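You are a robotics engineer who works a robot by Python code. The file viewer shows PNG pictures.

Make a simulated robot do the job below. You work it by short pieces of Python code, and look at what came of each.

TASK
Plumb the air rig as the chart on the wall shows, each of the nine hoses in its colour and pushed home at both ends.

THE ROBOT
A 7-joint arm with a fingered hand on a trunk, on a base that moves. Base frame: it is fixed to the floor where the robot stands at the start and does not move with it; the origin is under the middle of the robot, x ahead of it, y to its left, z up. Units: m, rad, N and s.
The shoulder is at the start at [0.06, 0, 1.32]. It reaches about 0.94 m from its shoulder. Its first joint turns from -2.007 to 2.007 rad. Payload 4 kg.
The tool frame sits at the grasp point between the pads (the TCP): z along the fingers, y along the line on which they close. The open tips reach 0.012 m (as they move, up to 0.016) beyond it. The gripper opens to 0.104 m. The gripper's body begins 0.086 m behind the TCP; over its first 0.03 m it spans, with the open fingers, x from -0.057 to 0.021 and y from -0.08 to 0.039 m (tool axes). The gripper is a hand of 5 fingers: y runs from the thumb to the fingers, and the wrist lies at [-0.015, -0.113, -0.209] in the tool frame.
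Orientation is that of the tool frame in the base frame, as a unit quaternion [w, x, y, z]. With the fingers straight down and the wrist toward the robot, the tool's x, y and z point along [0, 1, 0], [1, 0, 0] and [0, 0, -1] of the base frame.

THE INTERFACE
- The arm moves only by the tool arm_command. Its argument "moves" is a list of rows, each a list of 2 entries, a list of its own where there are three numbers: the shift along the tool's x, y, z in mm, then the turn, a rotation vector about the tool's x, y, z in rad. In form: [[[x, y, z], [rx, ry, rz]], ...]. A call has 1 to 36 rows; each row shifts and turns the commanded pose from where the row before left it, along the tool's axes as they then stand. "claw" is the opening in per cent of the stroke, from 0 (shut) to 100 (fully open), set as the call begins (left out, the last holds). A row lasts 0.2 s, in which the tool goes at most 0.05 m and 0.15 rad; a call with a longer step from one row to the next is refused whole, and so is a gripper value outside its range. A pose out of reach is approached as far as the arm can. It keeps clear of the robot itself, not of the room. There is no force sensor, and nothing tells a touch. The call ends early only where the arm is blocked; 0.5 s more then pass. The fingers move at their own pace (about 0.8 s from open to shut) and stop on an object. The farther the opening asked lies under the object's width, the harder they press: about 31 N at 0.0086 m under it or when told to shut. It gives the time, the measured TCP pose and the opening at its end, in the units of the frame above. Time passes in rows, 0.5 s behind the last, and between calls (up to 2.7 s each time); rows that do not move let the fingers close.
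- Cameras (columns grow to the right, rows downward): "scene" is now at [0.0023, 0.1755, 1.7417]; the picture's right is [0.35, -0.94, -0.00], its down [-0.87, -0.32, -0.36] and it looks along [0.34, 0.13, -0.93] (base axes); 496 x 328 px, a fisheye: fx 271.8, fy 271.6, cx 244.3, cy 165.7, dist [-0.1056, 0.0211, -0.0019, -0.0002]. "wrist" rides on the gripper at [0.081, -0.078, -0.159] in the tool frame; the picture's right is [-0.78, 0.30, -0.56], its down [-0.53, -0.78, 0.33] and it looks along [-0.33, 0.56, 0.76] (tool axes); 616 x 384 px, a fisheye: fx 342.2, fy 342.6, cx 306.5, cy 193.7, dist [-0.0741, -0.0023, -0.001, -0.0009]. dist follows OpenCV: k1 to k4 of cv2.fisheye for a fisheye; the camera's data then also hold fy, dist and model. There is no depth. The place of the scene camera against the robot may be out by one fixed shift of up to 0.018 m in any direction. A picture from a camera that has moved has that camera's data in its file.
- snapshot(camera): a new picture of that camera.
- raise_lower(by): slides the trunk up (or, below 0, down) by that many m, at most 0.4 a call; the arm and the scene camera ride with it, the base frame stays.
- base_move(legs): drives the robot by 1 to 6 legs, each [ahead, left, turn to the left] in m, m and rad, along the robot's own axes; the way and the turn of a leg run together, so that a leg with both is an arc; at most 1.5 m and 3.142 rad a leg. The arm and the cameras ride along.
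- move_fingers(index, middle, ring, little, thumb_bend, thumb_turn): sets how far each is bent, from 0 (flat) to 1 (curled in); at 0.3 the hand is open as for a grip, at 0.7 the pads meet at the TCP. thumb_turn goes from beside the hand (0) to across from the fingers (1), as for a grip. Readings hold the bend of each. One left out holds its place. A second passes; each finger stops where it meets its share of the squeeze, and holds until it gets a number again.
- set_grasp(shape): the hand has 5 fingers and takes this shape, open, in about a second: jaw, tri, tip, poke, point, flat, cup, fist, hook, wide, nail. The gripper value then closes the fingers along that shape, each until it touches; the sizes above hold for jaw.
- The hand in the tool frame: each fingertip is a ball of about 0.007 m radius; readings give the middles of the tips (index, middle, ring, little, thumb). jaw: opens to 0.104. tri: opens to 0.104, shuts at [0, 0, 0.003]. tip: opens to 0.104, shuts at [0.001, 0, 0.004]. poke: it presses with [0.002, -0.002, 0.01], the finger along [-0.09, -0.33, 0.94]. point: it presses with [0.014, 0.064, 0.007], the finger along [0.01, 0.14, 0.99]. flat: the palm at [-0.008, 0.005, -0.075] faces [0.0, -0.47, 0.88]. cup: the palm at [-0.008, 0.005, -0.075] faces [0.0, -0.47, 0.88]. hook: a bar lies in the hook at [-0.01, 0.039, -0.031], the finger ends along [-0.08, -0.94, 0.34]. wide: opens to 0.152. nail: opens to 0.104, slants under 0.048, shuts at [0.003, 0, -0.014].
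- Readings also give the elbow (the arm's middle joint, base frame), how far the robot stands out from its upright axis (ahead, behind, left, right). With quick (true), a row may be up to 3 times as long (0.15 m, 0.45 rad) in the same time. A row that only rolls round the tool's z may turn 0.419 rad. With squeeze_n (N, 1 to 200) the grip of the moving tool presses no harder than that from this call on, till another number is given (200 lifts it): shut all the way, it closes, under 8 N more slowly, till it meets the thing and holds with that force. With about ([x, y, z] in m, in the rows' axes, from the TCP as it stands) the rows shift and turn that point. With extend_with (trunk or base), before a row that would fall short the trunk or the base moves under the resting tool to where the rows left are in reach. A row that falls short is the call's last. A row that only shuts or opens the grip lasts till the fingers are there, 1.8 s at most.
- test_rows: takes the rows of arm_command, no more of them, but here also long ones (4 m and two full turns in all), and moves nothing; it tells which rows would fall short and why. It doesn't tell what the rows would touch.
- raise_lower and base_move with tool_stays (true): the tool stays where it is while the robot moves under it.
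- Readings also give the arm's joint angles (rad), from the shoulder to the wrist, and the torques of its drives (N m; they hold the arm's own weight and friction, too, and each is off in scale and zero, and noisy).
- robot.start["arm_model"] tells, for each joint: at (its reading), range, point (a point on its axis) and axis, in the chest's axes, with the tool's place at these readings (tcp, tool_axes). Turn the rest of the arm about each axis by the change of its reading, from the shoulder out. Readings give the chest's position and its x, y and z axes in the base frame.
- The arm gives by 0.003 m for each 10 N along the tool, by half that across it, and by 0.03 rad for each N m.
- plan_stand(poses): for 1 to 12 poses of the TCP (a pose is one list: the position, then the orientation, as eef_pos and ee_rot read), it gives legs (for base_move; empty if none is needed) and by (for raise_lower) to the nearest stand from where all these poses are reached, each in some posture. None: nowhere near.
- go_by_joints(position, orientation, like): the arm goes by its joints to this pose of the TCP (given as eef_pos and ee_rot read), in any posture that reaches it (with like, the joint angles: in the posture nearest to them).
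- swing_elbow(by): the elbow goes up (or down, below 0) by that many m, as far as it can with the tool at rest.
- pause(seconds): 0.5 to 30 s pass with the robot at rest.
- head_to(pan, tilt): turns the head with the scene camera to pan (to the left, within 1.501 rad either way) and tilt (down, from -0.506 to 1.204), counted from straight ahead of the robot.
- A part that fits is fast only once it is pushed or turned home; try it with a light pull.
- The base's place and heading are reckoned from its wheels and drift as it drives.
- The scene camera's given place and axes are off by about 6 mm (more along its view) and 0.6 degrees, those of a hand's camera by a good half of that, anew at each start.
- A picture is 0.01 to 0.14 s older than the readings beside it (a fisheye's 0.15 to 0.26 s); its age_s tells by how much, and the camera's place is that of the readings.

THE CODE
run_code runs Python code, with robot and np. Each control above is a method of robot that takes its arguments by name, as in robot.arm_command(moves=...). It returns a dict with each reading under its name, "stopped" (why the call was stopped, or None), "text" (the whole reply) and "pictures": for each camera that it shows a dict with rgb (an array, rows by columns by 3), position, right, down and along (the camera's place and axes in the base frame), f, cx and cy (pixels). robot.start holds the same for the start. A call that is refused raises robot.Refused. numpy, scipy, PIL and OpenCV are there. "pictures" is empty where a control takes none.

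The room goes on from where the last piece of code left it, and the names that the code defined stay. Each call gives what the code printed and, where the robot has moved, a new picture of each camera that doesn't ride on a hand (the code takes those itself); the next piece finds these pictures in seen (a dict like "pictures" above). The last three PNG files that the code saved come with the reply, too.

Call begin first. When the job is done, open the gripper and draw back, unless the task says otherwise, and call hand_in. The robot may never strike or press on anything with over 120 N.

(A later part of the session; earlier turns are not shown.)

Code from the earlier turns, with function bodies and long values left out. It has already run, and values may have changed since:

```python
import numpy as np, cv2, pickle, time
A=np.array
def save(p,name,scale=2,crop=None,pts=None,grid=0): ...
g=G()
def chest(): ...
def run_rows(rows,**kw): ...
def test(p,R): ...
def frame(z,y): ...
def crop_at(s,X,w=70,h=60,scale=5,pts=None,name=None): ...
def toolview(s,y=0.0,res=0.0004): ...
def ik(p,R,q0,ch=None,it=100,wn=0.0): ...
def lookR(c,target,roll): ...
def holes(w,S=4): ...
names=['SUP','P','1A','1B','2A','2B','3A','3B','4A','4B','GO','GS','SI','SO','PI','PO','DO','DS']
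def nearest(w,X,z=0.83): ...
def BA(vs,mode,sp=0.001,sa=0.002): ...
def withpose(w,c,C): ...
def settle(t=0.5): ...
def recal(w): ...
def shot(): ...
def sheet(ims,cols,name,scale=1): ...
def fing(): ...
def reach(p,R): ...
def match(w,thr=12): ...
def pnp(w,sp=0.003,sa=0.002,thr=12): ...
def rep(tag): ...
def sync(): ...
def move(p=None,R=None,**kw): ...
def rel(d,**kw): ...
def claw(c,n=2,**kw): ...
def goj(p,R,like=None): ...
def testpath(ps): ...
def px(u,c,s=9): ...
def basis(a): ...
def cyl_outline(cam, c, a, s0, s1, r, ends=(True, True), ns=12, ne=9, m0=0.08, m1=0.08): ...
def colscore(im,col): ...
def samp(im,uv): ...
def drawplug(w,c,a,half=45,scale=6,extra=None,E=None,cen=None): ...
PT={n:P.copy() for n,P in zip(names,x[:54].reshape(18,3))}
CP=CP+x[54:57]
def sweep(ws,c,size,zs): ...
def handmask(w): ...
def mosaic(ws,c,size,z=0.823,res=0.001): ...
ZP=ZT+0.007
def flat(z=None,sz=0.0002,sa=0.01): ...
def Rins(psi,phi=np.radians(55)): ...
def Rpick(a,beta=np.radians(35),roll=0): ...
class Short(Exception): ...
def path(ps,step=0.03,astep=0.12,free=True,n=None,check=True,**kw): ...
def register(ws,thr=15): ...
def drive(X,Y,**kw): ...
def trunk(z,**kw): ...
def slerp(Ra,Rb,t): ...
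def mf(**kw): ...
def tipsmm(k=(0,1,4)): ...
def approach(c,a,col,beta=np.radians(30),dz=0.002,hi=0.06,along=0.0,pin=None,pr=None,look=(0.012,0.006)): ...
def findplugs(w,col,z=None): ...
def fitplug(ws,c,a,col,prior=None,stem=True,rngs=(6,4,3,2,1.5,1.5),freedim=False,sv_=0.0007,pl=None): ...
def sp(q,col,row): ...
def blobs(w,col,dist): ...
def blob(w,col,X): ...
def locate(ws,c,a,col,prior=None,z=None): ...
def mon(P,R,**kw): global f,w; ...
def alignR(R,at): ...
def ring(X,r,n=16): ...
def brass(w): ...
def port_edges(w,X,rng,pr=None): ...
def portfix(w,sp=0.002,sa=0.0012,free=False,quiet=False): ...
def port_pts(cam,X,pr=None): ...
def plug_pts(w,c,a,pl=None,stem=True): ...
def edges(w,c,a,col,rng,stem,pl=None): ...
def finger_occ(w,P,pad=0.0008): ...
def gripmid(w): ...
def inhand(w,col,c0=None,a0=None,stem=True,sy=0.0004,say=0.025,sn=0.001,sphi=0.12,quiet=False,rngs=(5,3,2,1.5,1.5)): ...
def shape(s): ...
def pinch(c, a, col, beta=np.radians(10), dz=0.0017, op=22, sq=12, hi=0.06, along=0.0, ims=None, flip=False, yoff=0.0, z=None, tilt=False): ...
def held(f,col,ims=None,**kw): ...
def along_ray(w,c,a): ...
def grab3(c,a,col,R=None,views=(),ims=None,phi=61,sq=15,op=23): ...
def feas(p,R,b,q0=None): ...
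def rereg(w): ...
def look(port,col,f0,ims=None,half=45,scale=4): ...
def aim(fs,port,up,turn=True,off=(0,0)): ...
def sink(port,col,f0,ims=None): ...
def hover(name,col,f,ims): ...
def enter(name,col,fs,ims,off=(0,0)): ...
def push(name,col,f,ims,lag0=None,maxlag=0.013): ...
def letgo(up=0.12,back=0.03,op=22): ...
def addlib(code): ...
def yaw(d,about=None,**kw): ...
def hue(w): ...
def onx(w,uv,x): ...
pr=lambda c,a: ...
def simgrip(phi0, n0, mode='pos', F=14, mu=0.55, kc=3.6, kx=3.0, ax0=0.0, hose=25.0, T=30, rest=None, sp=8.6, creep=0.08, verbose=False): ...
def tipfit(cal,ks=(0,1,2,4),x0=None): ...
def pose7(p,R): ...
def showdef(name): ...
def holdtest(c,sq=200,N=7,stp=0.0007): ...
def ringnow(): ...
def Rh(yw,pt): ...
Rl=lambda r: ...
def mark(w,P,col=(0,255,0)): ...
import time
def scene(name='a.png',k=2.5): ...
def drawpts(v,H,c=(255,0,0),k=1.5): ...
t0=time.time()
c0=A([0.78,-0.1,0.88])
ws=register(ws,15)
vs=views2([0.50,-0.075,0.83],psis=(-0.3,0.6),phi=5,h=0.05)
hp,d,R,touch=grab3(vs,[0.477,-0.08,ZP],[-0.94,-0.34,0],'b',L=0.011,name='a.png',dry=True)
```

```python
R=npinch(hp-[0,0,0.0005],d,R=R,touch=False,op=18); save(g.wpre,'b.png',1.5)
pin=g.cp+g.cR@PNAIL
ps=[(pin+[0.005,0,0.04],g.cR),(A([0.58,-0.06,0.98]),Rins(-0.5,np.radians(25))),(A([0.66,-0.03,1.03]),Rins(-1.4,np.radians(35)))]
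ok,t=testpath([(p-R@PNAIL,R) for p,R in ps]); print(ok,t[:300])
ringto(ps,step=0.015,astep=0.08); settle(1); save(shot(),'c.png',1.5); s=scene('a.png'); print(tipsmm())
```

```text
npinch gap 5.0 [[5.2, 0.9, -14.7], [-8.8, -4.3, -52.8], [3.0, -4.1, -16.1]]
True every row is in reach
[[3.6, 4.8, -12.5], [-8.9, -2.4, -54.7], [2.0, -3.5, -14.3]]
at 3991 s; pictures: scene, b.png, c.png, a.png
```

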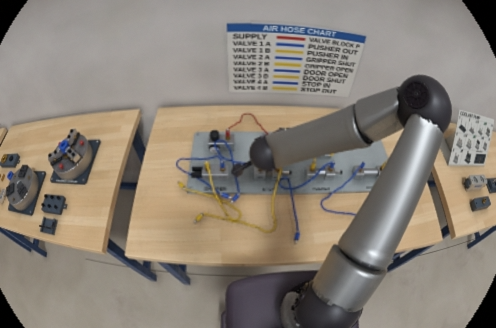

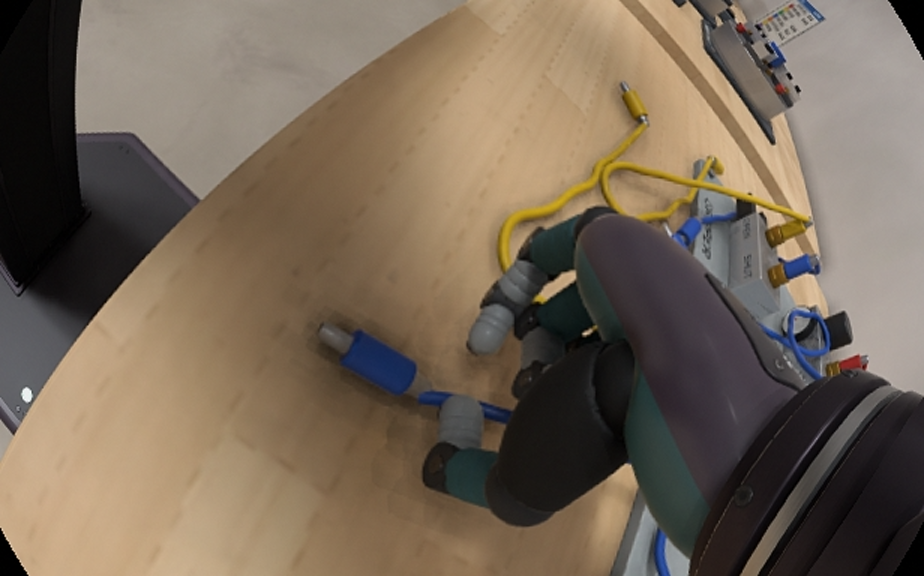

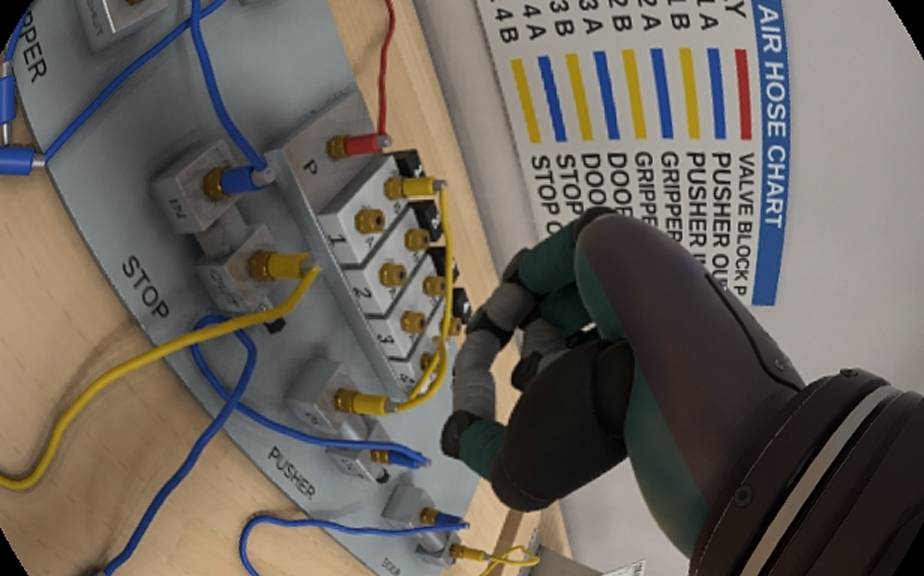

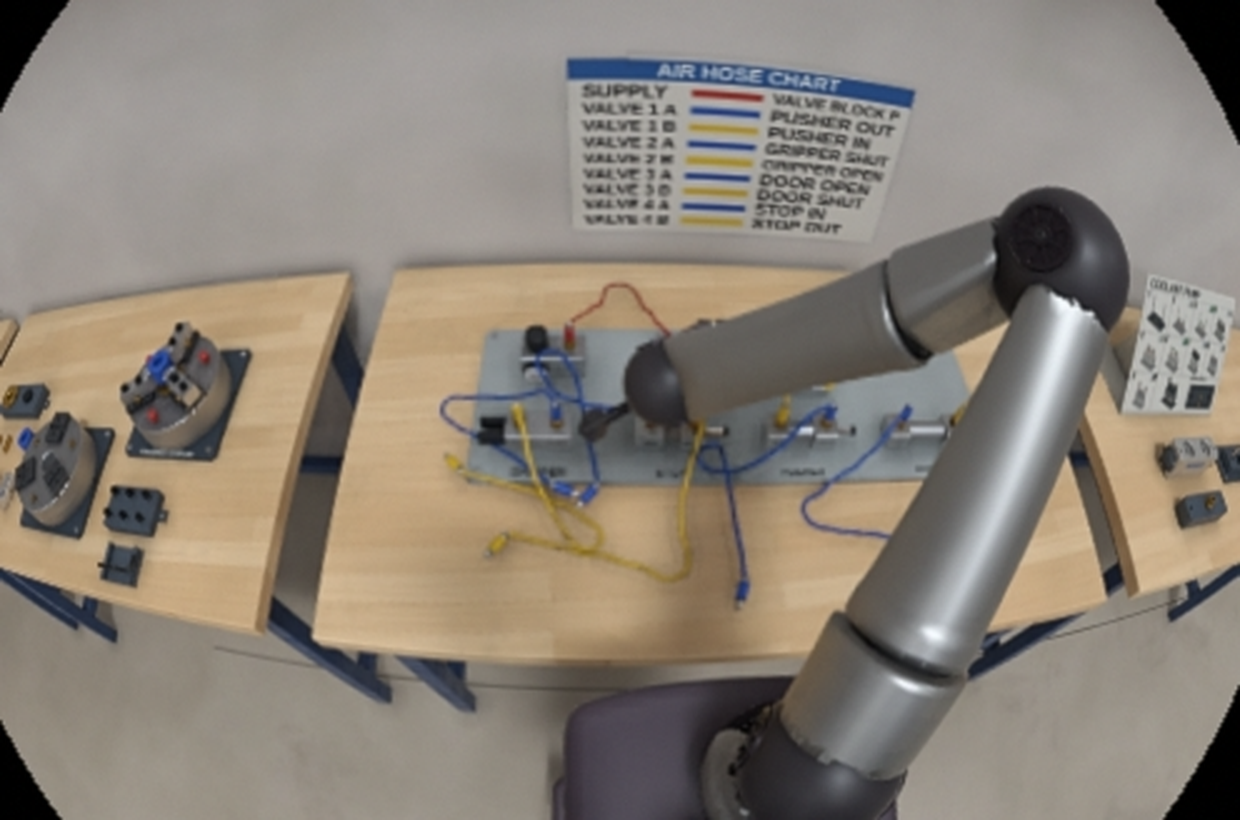

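```python
addlib('''
def pinched():
    T=A(g.last['fingertips']); return T[0][1]-T[4][1]>0.0115
''')
claw(24,3); fly(A([0.60,-0.12,1.03]),Rins(-0.3,0.1))
vs=views2([0.50,-0.075,0.83],psis=(-0.3,0.6),phi=5,h=0.05); hp,d,R,touch=grab3(vs,[0.477,-0.08,ZP],[-0.94,-0.3,-0.3],'b',L=0.011,name='a.png',dry=True)
hp[2]=ZP
R=npinch(hp,d,beta=22,op=20); save(g.wpre,'b.png',1.5)
if pinched():
    pin=g.cp+g.cR@PNAIL
    ps=[(pin+[0.005,0,0.04],g.cR),(A([0.58,-0.06,0.98]),Rins(-0.5,np.radians(25))),(A([0.66,-0.03,1.03]),Rins(-1.4,np.radians(35)))]
    ringto(ps,step=0.015,astep=0.08); settle(1); save(shot(),'c.png',1.5); s=scene('a.png'); print(tipsmm())
```

```text
[0.4, 0.4] plug [ 0.4781 -0.0821  0.8285] [-0.946  0.317 -0.064] droop 4 heading 161 104 109 0.2
[[0.498, -0.089, 0.83], [0.508, -0.085, 0.835], [0.519, -0.083, 0.84], [0.529, -0.081, 0.846]]
pinch at [ 0.5093 -0.0858  0.8355] dir [-0.87 -0.22 -0.44] touch False
touch after 9 mm, F -2.5, z 0.8127
npinch gap 16.7 [[4.1, 5.6, -13.8], [-9.0, -2.2, -46.4], [3.8, -11.1, -13.2]]
[[4.4, 5.1, -12.8], [-7.3, -2.1, -59.6], [3.8, -11.1, -13.2]]
at 4023 s; pictures: scene, b.png, c.png, a.png
```

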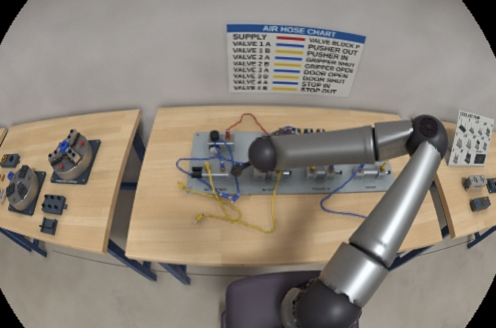

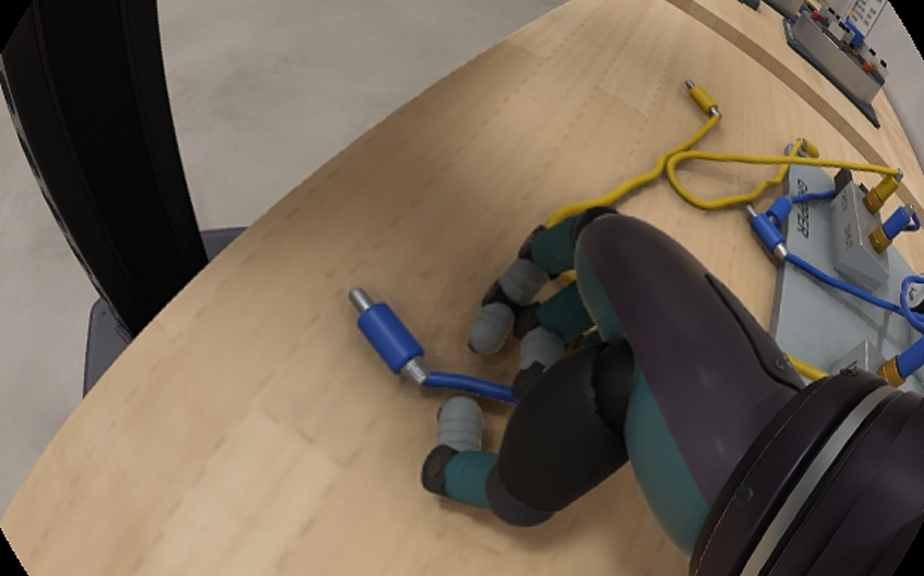

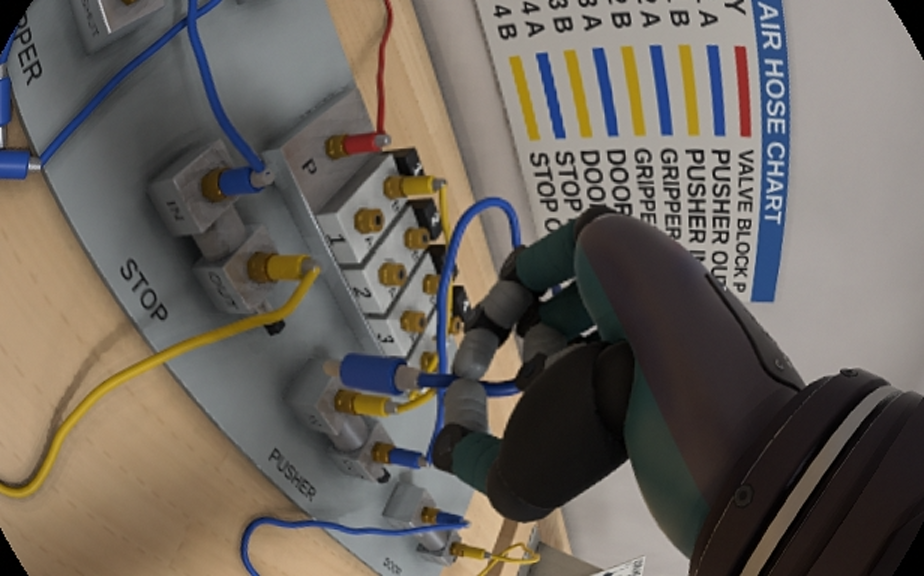

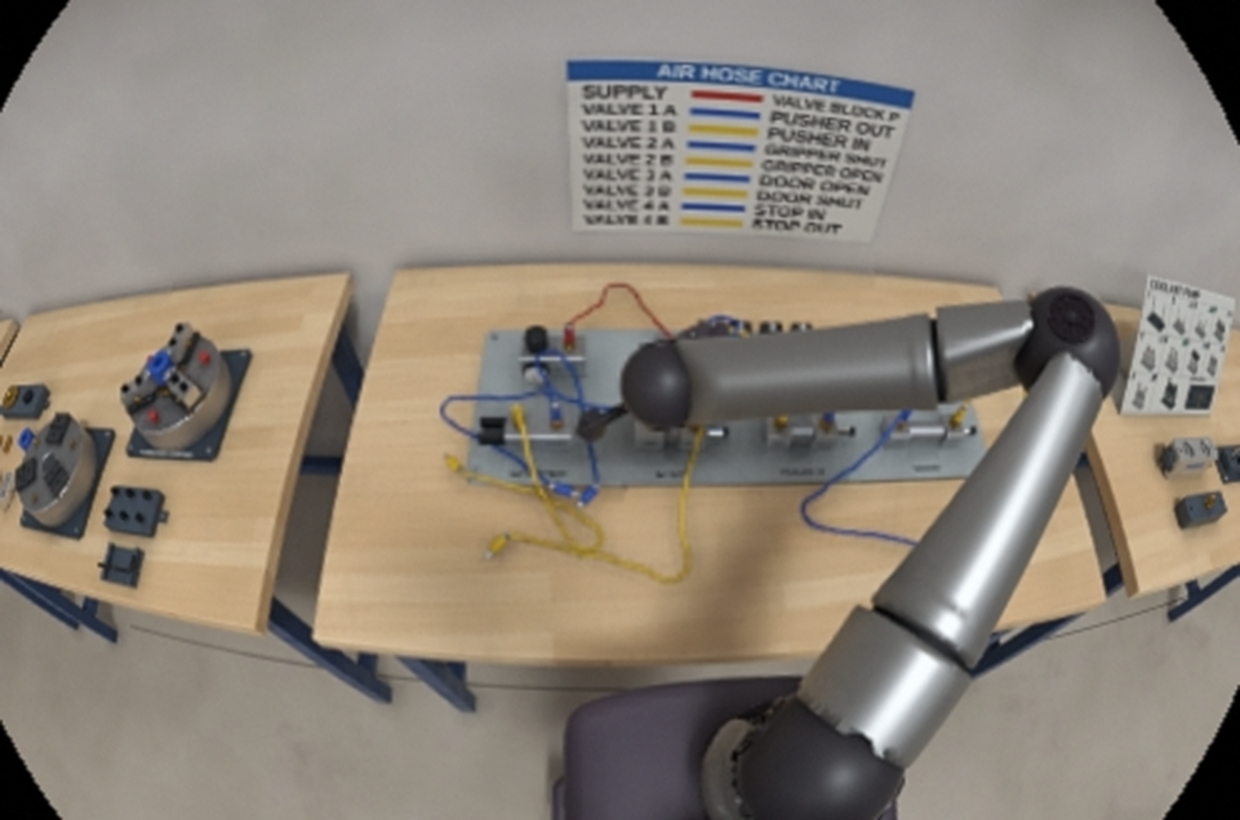

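```python
ims=[]; f=findhang('b',ims); v=linkinfo(f,0.002); ang=np.degrees(np.arctan2(v[2],v[0])); phi=float(np.clip(90-ang,45,62)); print('phi',phi)
R1=Rins(-0.4,np.radians(phi)); p1,_=hangpose('1A',f,R1,0.02); print('cam',p1+R1@CP)
ps=[(p1+[-0.04,0.01,0.05],R1),(p1+[0,0,0.03],R1),(p1,R1)]; print(testpath(ps+[(p1-[0,0,0.045],R1)]))
path(ps,step=0.015,astep=0.08); settle(1.5)
f=hang('b',f['top'],ims,fix=True,port=PT['1A']); linkinfo(f,0.002); save(f['w'],'c.png',1.5); sheet(ims,5,'a.png'); print(f['w']['nfix'])
```

```text
4025 top [15.9 -7.1 -1.5] dep 191.1 a [ 0.02 -0.01] fit 55 0.20 tip [ 0.655  -0.0276  0.9634]
link [11.1 -3.4 13.2] len 17.6 angle 50
phi 45.0
cam [ 0.6363 -0.0668  1.0232]
(True, 'every row is in reach')
4032 top [18.3 -6.5 -4.5] dep 188.0 a [ 0.05 -0.02] fit 56 0.19 tip [-1.4  0.9 20.5]
link [14.4 -3.  10.4] len 18.0 angle 36
83
at 4032 s; pictures: scene, c.png, a.png
```

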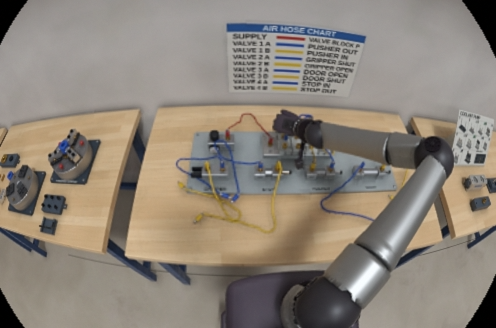

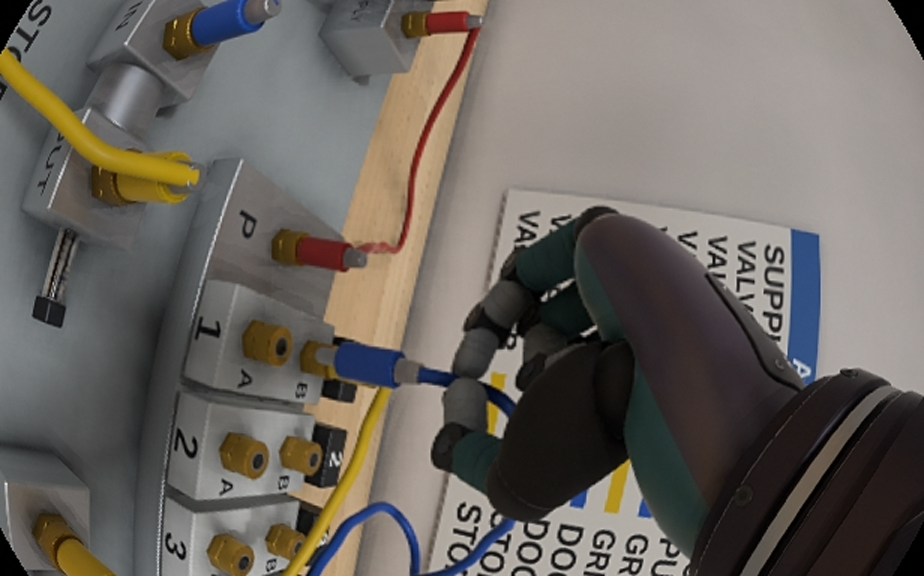

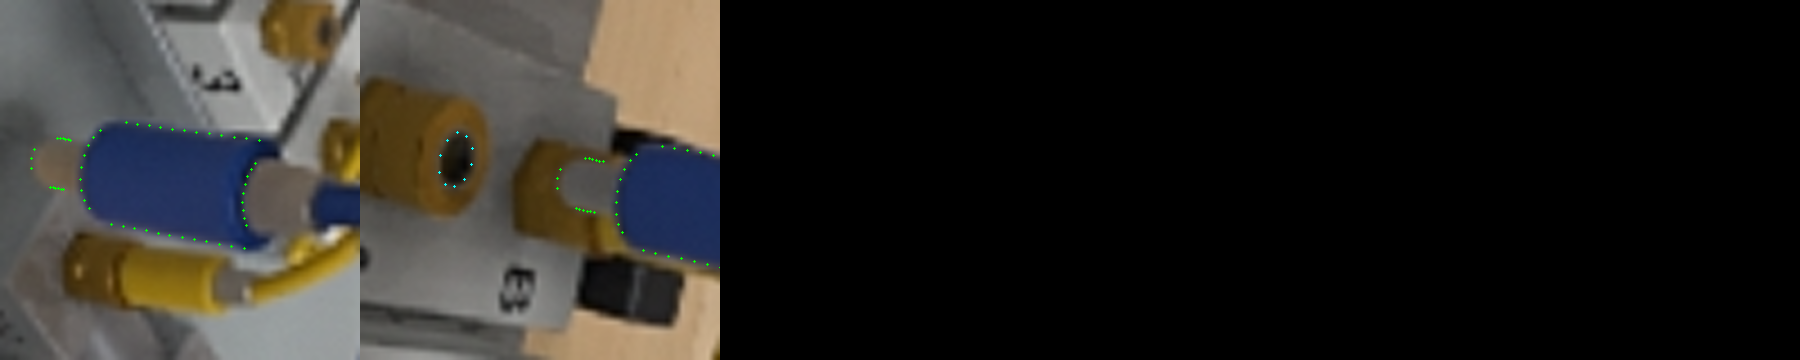

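```python
R1=Rins(-0.4,np.radians(51)); p1,_=hangpose('1A',f,R1,0.018); move(p1,R1,step=0.01,astep=0.05); settle(1.2)
ims=[]; f=hang('b',f['top'],ims,fix=True,port=PT['1A']); linkinfo(f,0.003)
f=enter4('1A','b',f,ims,b=0.003,tries=5); f=pushhose('1A','b',f,ims,release=False,Fok=12); sheet(ims[-10:],5,'a.png'); save(f['w'],'c.png',1.5)
```

```text
4036 top [18.6 -7.  -5.5] dep 186.8 a [0.03 0.  ] fit 57 0.09 tip [-0.6 -0.7 19.7]
link [14.3 -3.1 10.2] len 17.9 angle 35
  try 0 b 3.0 [-0.1  0.3  3.8] top [18.9 -7.3 -6.3] a [ 0.03 -0.  ]
   ex 2.0 up -1.4 side 0.5 dep 3.8 da [0.03 0.02] F [-0.4 -0.1 -0.1]
   ex 4.5 up -2.4 side 0.3 dep 3.5 da [0.04 0.02] F [-0.2  0.  -1.7]
   ex 7.0 up -3.6 side 0.3 dep 3.4 da [ 0.   -0.03] F [-1.2 -0.5 -3.3]
   ex 9.5 up -5.5 side 0.2 dep 3.1 da [-0.01 -0.02] F [-0.6 -0.2 -4. ]
IN 1A
4047 gap 5.8 scan 6.0 dz 1.2 a [-0.01 -0.02] fit 41 73 grip-c [ 2.   1.8 37.2] tq -16.69
4049 gap 5.0 scan 5.2 dz 1.0 a [-0.01 -0.03] fit 41 73 grip-c [ 2.4  2.  37. ] tq -16.07
   F [-0.3 -0.3 -5. ]
4052 gap 5.3 scan 5.2 dz 0.0 a [ 0.01 -0.01] fit 40 70 grip-c [ 1.9  1.9 36.2] tq -15.35
   F [-0.3  0.  -6.9]
4054 gap 5.3 scan 5.0 dz -0.2 a [ 0.03 -0.04] fit 42 66 grip-c [ 3.4  2.  34.3] tq -14.59
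   F [-0.5 -0.2 -8.7]
4055 gap 5.1 scan 4.8 dz -0.4 a [ 0.06 -0.05] fit 42 69 grip-c [ 3.9  1.7 33.3] tq -14.49
   F [-1.   0.  -8.4]
4057 gap 4.4 scan 4.0 dz 0.0 a [ 0.08 -0.07] fit 40 66 grip-c [ 4.   0.4 31.5] tq -14.0
   F [-2.   0.2 -8. ]
link folds
1A NOT home
at 4058 s; pictures: scene, a.png, c.png
```

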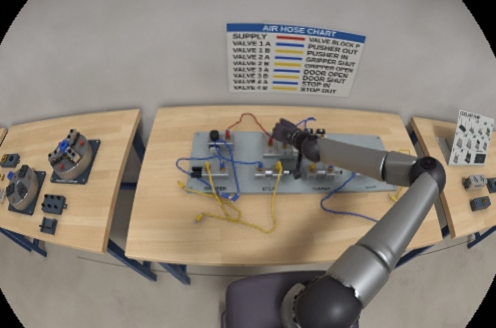

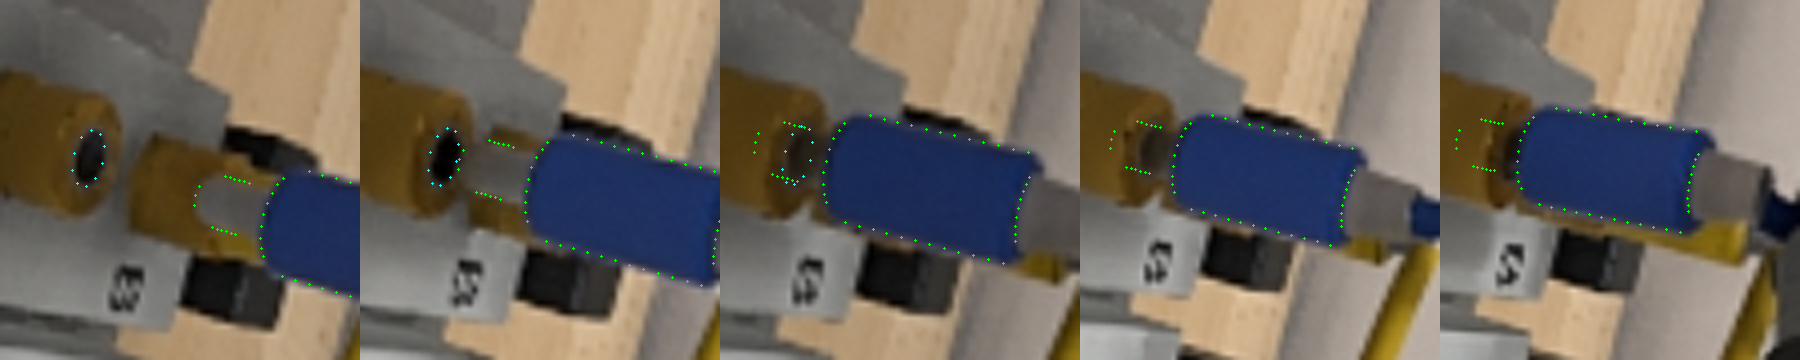

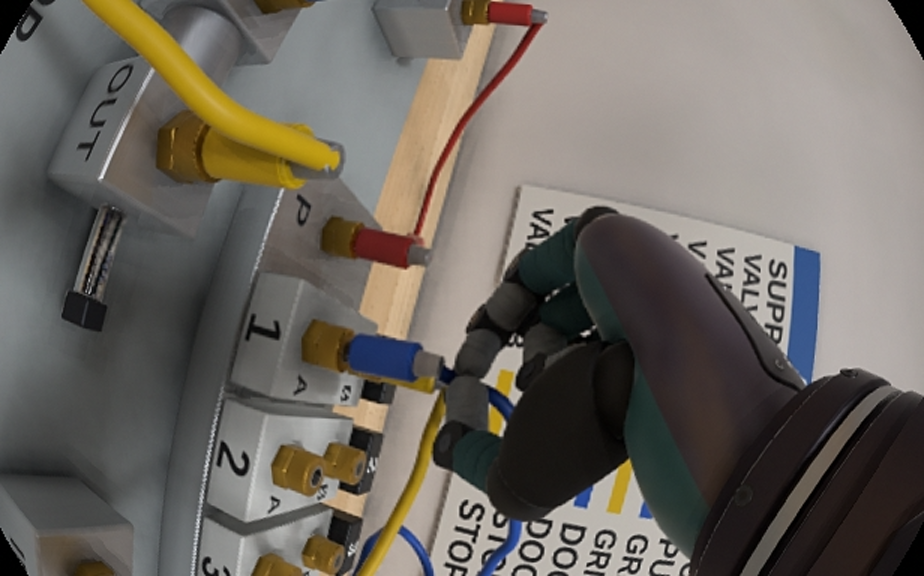

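```python
T=A(g.last['fingertips']); pm=(T[0]+T[4])/2; w=f['w']; off=g.cp-w['tp']   # command minus corrected pose
pin=PT['1A']+[0,0,0.0044+0.034+0.012]+off*[1,1,0]; print(g.cp+g.cR@pm,pin)
ps=[(pin-R@pm,R) for R in (Rins(-0.45,np.radians(42)),Rins(-0.9,np.radians(38)),Rins(-1.3,np.radians(38)),Rins(-1.7,np.radians(38)),Rins(-2.1,np.radians(38)),Rins(-2.4,np.radians(38)))]
ok,t=testpath(ps); print(ok,t[:200])
path(ps if ok else ps[:-1],step=0.01,astep=0.05,free=False,check=False); save(shot(),'c.png',1.5); s=scene('a.png')
```

```text
[ 0.8187 -0.0596  0.9382] [ 0.8166 -0.0615  0.9407]
True every row is in reach
at 4068 s; pictures: scene, c.png, a.png
```

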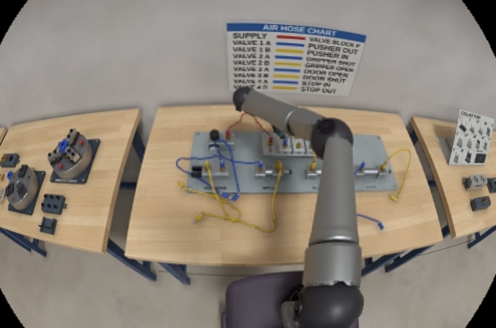

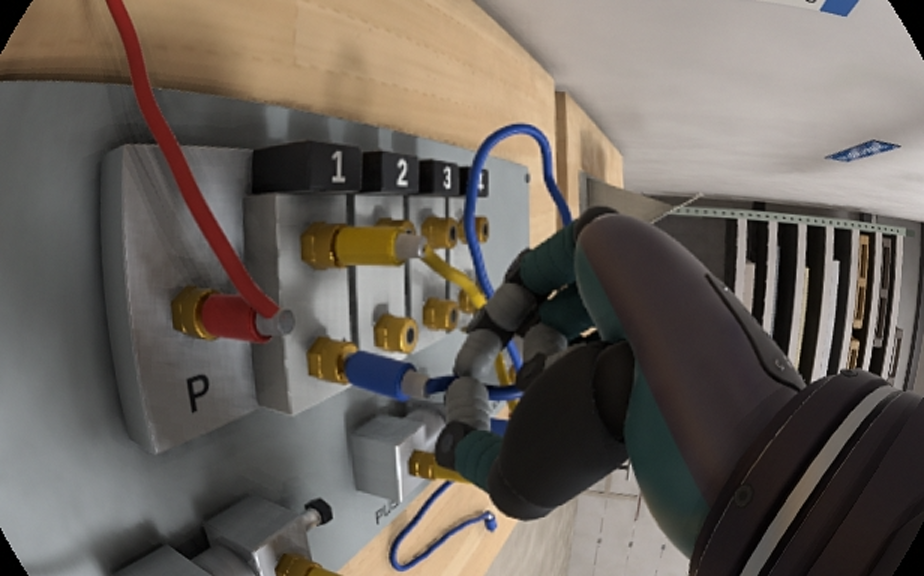

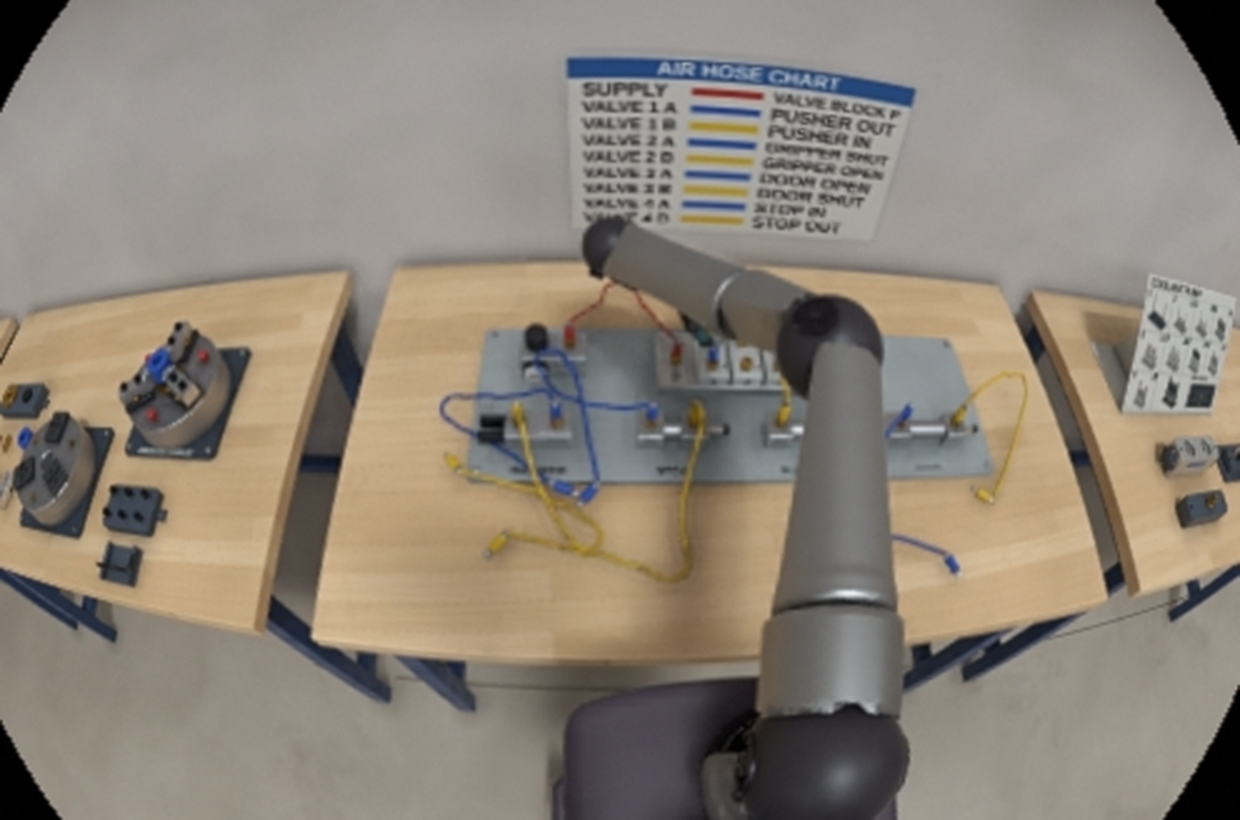

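```python
claw(26,3); move(g.cp-g.cR[:,2]*0.04+[0,0,0.02],None,step=0.012,check=False); rel([0,0,0.08],check=False); save(shot(),'b.png',1.5)
fly(A([0.70,-0.03,1.07]),Rins(-0.5,np.radians(40))); save(shot(),'c.png',1.5)
```

```text
at 4078 s; pictures: scene, b.png, c.png
```

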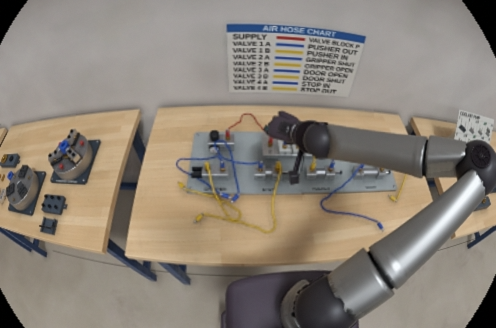

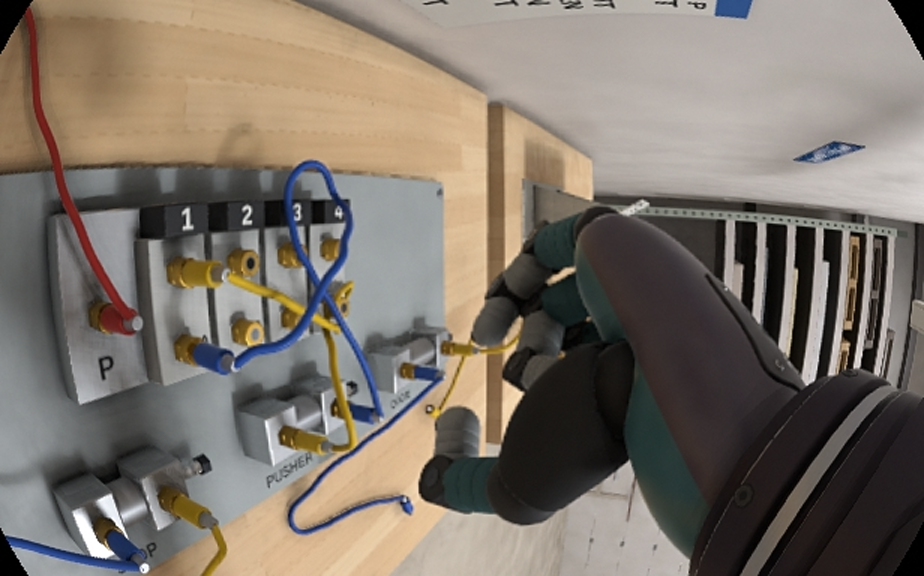

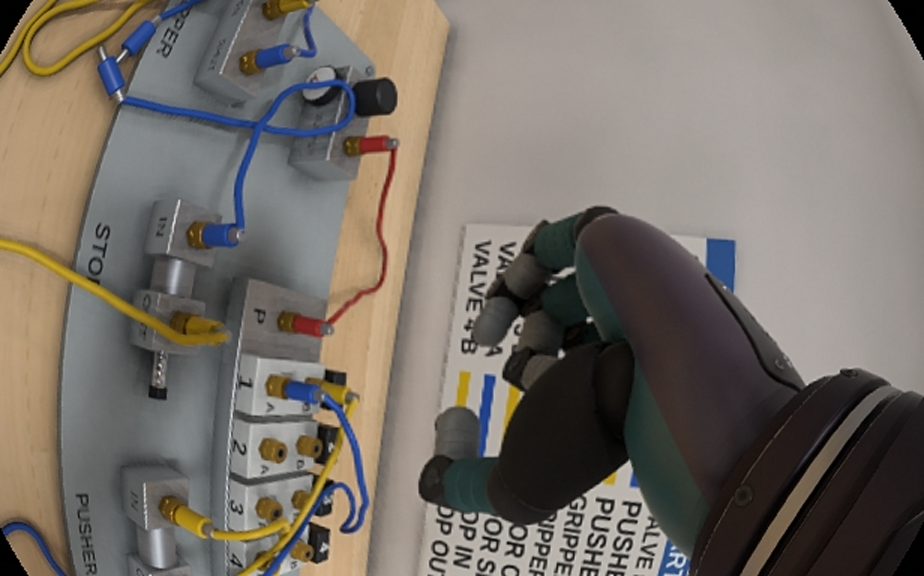

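```python
ims=[]; f=push3('1A','b',-0.35,phi=52,ims=ims,Fok=14,hi=0.04); sheet(ims[-10:],5,'a.png'); save(f['w'],'c.png',1.5)
```

```text
4083 gap 5.1 scan 4.8 dz 0.2 a [ 0.02 -0.05] fit 39 69 grip-c [-23.1   8.6  26.3] tq -17.77
4086 gap 5.5 scan 5.6 dz 0.8 a [0.04 0.04] fit 42 55 grip-c [ 3.3 -1.2  0.4] tq -18.03
4087 gap 6.0 scan 5.8 dz 0.6 a [0.07 0.04] fit 42 55 grip-c [ 3.1 -1.7  0.4] tq -18.45
4089 gap 5.6 scan 5.4 dz 1.0 a [0.06 0.03] fit 42 56 grip-c [ 2.2 -0.4  1.8] tq -18.22
centred to [ 0.6 -0.2 -0.4]
4091 gap 5.3 scan 5.6 dz 1.0 a [-0.    0.03] fit 28 57 grip-c [-0.7  1.6  2.1] tq -18.7
   F [ 2.7 -2.1 -1.3] [[3.1, 11.2, -13.3], [-8.1, -3.0, -58.4], [3.2, -12.6, -14.8]]
4093 gap 5.4 scan 5.6 dz 0.8 a [ 0.02 -0.04] fit 29 61 grip-c [-0.9  1.1  2. ] tq -14.2
   F [-1.3  1.6 -9. ] [[3.1, 11.2, -13.3], [1.5, -13.0, -15.1]]
4095 gap 5.0 scan 5.2 dz 0.6 a [-0.   -0.03] fit 30 57 grip-c [-1.2  1.   2.3] tq -14.88
   F [-2.  -1.7 -8.8] [[3.1, 11.2, -13.3], [1.5, -13.0, -15.1]]
4097 gap 4.2 scan 4.2 dz 0.0 a [ 0.02 -0.04] fit 30 57 grip-c [-2.1  1.2  1.3] tq -14.65
   F [-1.5  0.3 -7.8] [[4.0, 11.5, -13.1], [1.8, -13.7, -15.5]]
4099 gap 2.1 scan 2.2 dz 0.6 a [ 0.01 -0.04] fit 30 58 grip-c [-2.   1.   1.9] tq -14.96
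   F [-2.   0.3 -7.7] [[2.6, 11.5, -12.8], [1.8, -13.7, -15.5]]
4101 gap 0.5 scan 1.0 dz 0.4 a [ 0.01 -0.05] fit 25 54 grip-c [-2.8  0.8  1.5] tq -12.88
   F [-6.6 -0.5 -9.8] [[3.3, 9.8, -13.4], [2.1, -12.7, -14.5]]
4103 gap 0.6 scan 1.0 dz 0.4 a [ 0.02 -0.04] fit 26 54 grip-c [-2.6  1.   1.3] tq -11.9
   F [ -5.5   1.  -12.3] [[3.3, 9.8, -13.4], [2.1, -12.7, -14.5]]
4105 gap 0.6 scan 1.2 dz 0.2 a [-0.02 -0.05] fit 27 52 grip-c [-3.7  1.5  0.6] tq -10.67
   F [ -5.7  -0.3 -16.3] [[3.7, 10.9, -13.1], [0.7, -11.8, -16.0]]
4109 gap 0.9 scan 1.2 dz 0.8 a [-0.04  0.01] fit 33 68 grip-c [-25.    8.2  17. ] tq -17.93
1A HOME
at 4109 s; pictures: scene, a.png, c.png
```

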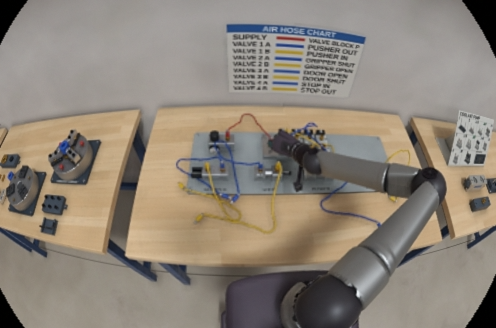

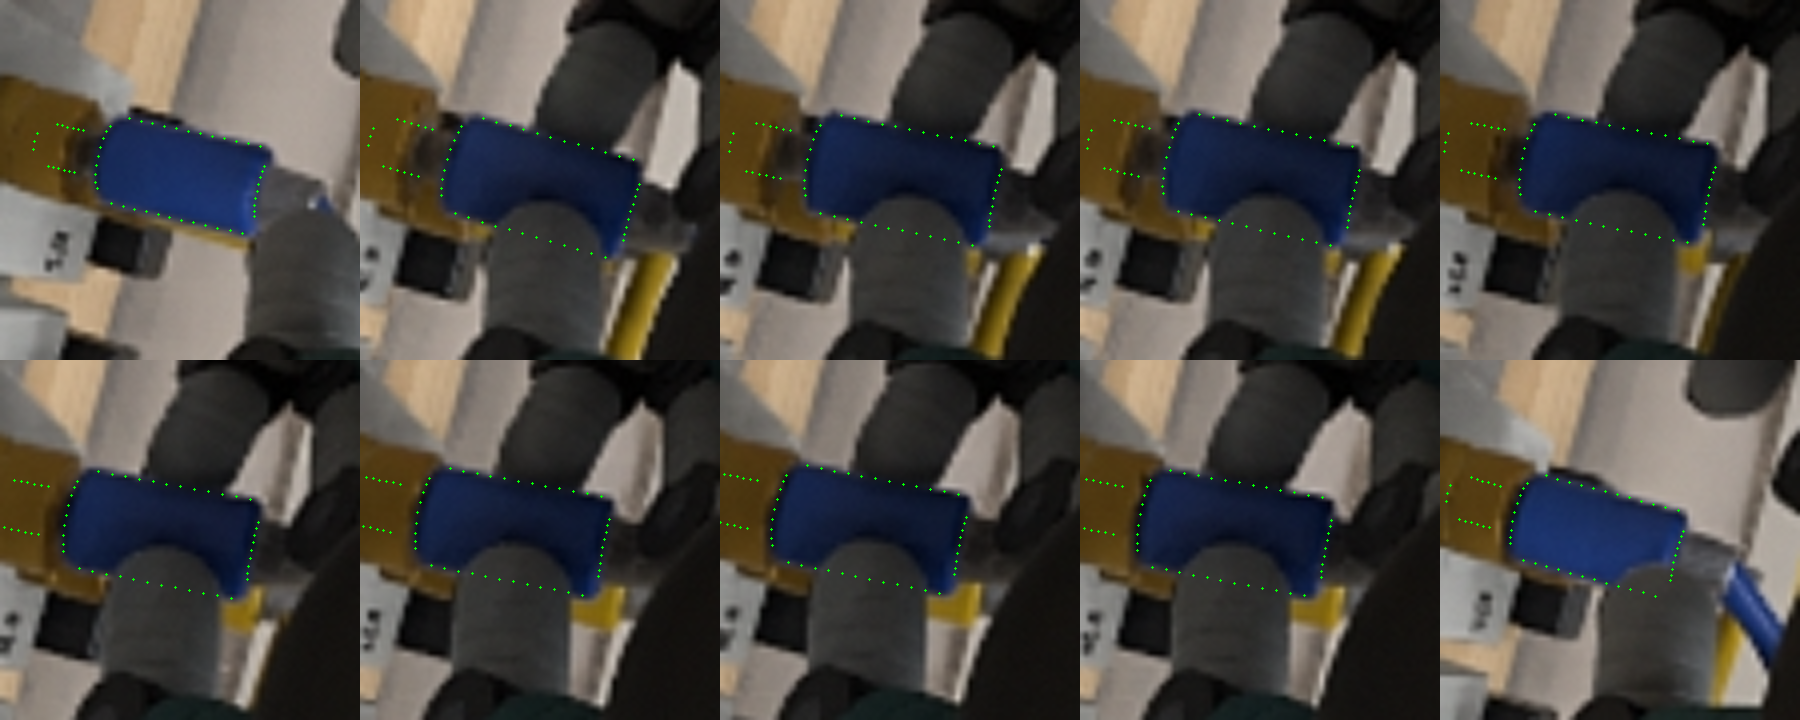

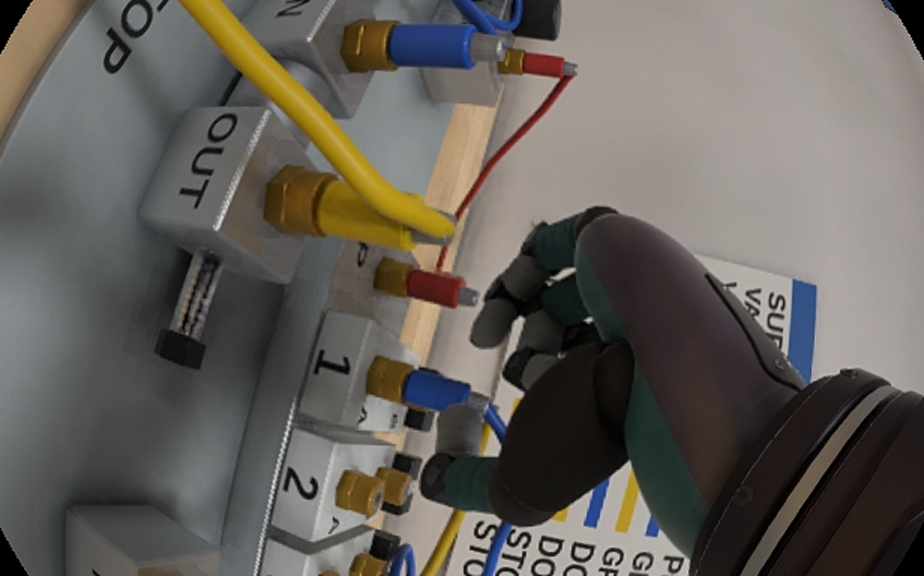

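```python
addlib('''
def trace2(vs,p0,d0,col,n=36,ds=0.012,s0=0.3,avoid=()):
    def score(P):
        sc=np.zeros(len(P))
        for v in vs:
            if 'cb'+col not in v: v['cb'+col]=cv2.GaussianBlur(csmap(v,col),(0,0),1.6)
            q=proj(v,P); ii=np.clip(q,0,[615,383]).astype(int); ins=(q[:,0]>2)&(q[:,0]<613)&(q[:,1]>2)&(q[:,1]<381)&(HM[ii[:,1],ii[:,0]]==0)&(np.hypot(q[:,0]-306,q[:,1]-194)<335)
            sc+=np.where(ins,samp(v['cb'+col],q[None])[0]-1,-0.45)
        return sc-(P[:,2]<ZT+0.002)*2
    rng=np.random.default_rng(0); beam=[(0.,[A(p0,float)],unit(A(d0,float)))]
    for k in range(n):
        new=[]
        for s,pts,d in beam:
            D=d+rng.normal(size=(150,3))*(s0 if k==0 else 0.3); D/=np.linalg.norm(D,axis=1)[:,None]; P=pts[-1]+D*ds; sc=s+(score(P)+score(pts[-1]+D*ds/2))/2-(1-D@d)*(0.5 if k==0 else 1.3)
            for i in np.argsort(-sc)[:6]: new.append((sc[i],pts+[P[i]],D[i]))
        new.sort(key=lambda t:-t[0]); beam=[]
        for b in new:
            if sum(np.linalg.norm(b[1][-1]-c[1][-1])<0.002 for c in beam)<2: beam.append(b)
            if len(beam)>=30: break
    return A(beam[0][1])

def wide(c,poses=((-2.1,35),(-0.6,30),(0.7,35)),h=0.14):
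    vs=[]
    for psi,ph in poses:
        R=Rins(psi,np.radians(ph)); w0=withpose(w1,R@CP,R@CR); d=ray(w0,A([215,190.])); p=A(c,float)-d*0.24-R@CP; p[2]=max(p[2],c[2]+h*0.75)
        try: fly(p,R); vs.append(portfix(shot(),sp=0.002,quiet=True))
        except Short as e: print('skip',psi,str(e)[:80])
    return vs
''')
move(g.cp-g.cR[:,2]*0.02+[0,0,0.03],None,check=False); rel([0,0,0.10],check=False)
vs=wide([0.82,-0.15,0.94]); print([v['nfix'] for v in vs],[v['tp'].round(2) for v in vs])
Hb=trace2(vs,PT['1A']+[0,0,0.035],[0.2,-0.8,0.5],'b',n=38); print(Hb[::2].round(3).tolist()); sheet([drawpts(v,Hb) for v in vs],2,'a.png')
```

```text
[47, 53, 54] [array([ 0.78, -0.15,  1.05]), array([ 0.82, -0.19,  1.04]), array([ 0.86, -0.16,  1.05])]
[[0.815, -0.062, 0.925], [0.824, -0.078, 0.94], [0.832, -0.098, 0.948], [0.845, -0.118, 0.945], [0.859, -0.138, 0.943], [0.872, -0.157, 0.939], [0.883, -0.176, 0.93], [0.895, -0.192, 0.917], [0.909, -0.199, 0.898], [0.93, -0.191, 0.892], [0.942, -0.177, 0.877], [0.953, -0.164, 0.861], [0.964, -0.155, 0.842], [0.974, -0.148, 0.823], [0.972, -0.125, 0.825], [0.966, -0.104, 0.831], [0.95, -0.085, 0.833], [0.935, -0.068, 0.84], [0.917, -0.053, 0.842], [0.9, -0.037, 0.847]]
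at 4123 s; pictures: scene, a.png
```

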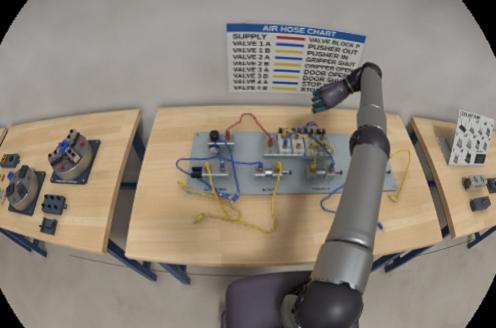

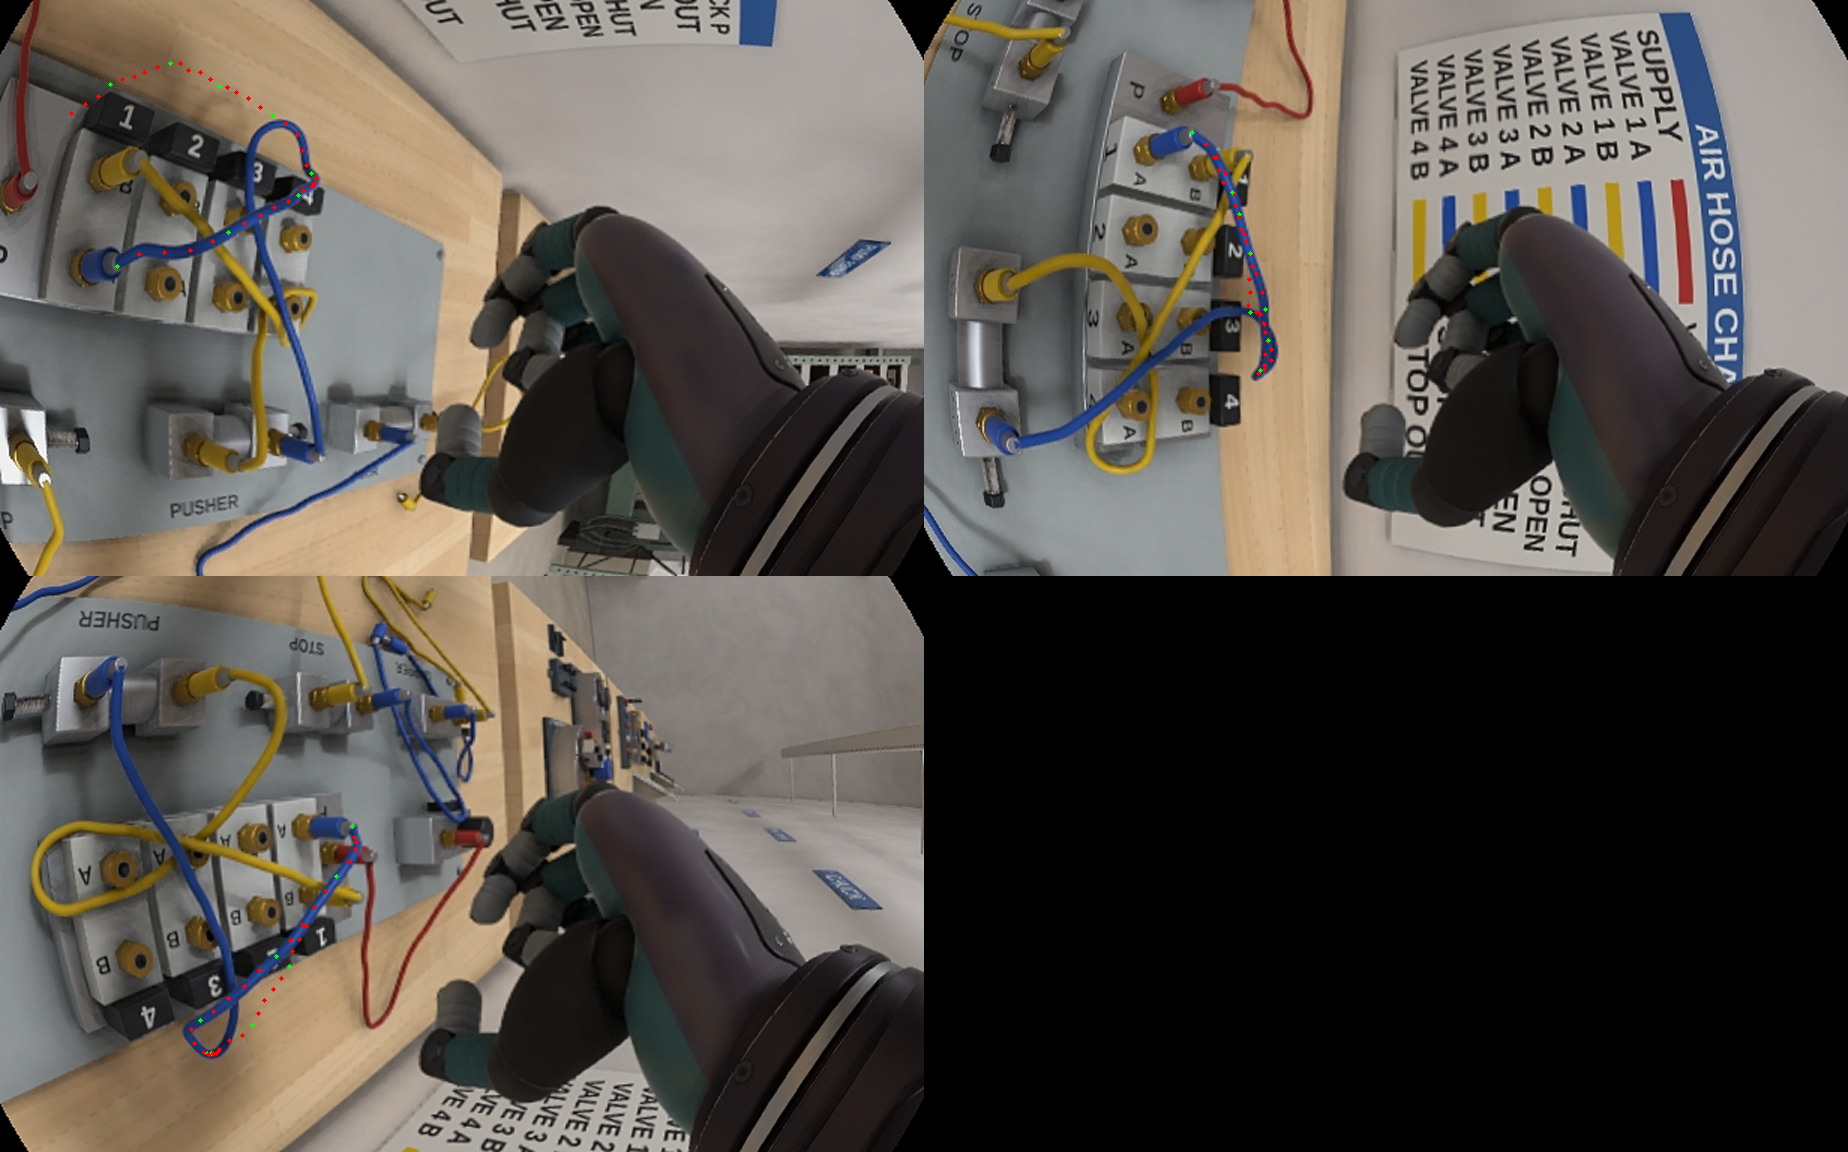

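```python
addlib('''
def softto(ps,R=None,lim=0.0035,step=0.012):
    # carry in short legs, stop if the arm is held back
    p0=g.cp+g.cR@PNAIL
    for p in ps:
        Rr=None
        if isinstance(p,tuple): p,Rr=p
        p=A(p,float); n=max(1,int(np.ceil(np.linalg.norm(p-p0)/0.02))); Ra=g.cR.copy()
        for k in range(1,n+1):
            Rk=Ra if Rr is None else Ra@rv(Rot.from_matrix(Ra.T@Rr).as_rotvec()*k/n); u=unit(p-p0+1e-9); c=g.cp.copy()
            ringto([(p0+(p-p0)*k/n,Rk)],step=step,free=False); e=g.p-g.cp
            if e@u<-lim: print('held back',(e*1000).round(1),'at',(g.cp+g.cR@PNAIL).round(3)); move(c,None,free=False,check=False); return False
        p0=p
    return True
''')
R=hosering(A([0.857,-0.135,0.943]),A([-0.56,0.83,0]),beta=0,op=25,under=0.023,hi=0.07,zmin=1.05); save(shot(),'b.png',1.5); print(pinched())
```

```text
ring [[4.4, 3.7, -12.9], [2.6, -6.1, -13.7]]
False
at 4133 s; pictures: scene, b.png
```

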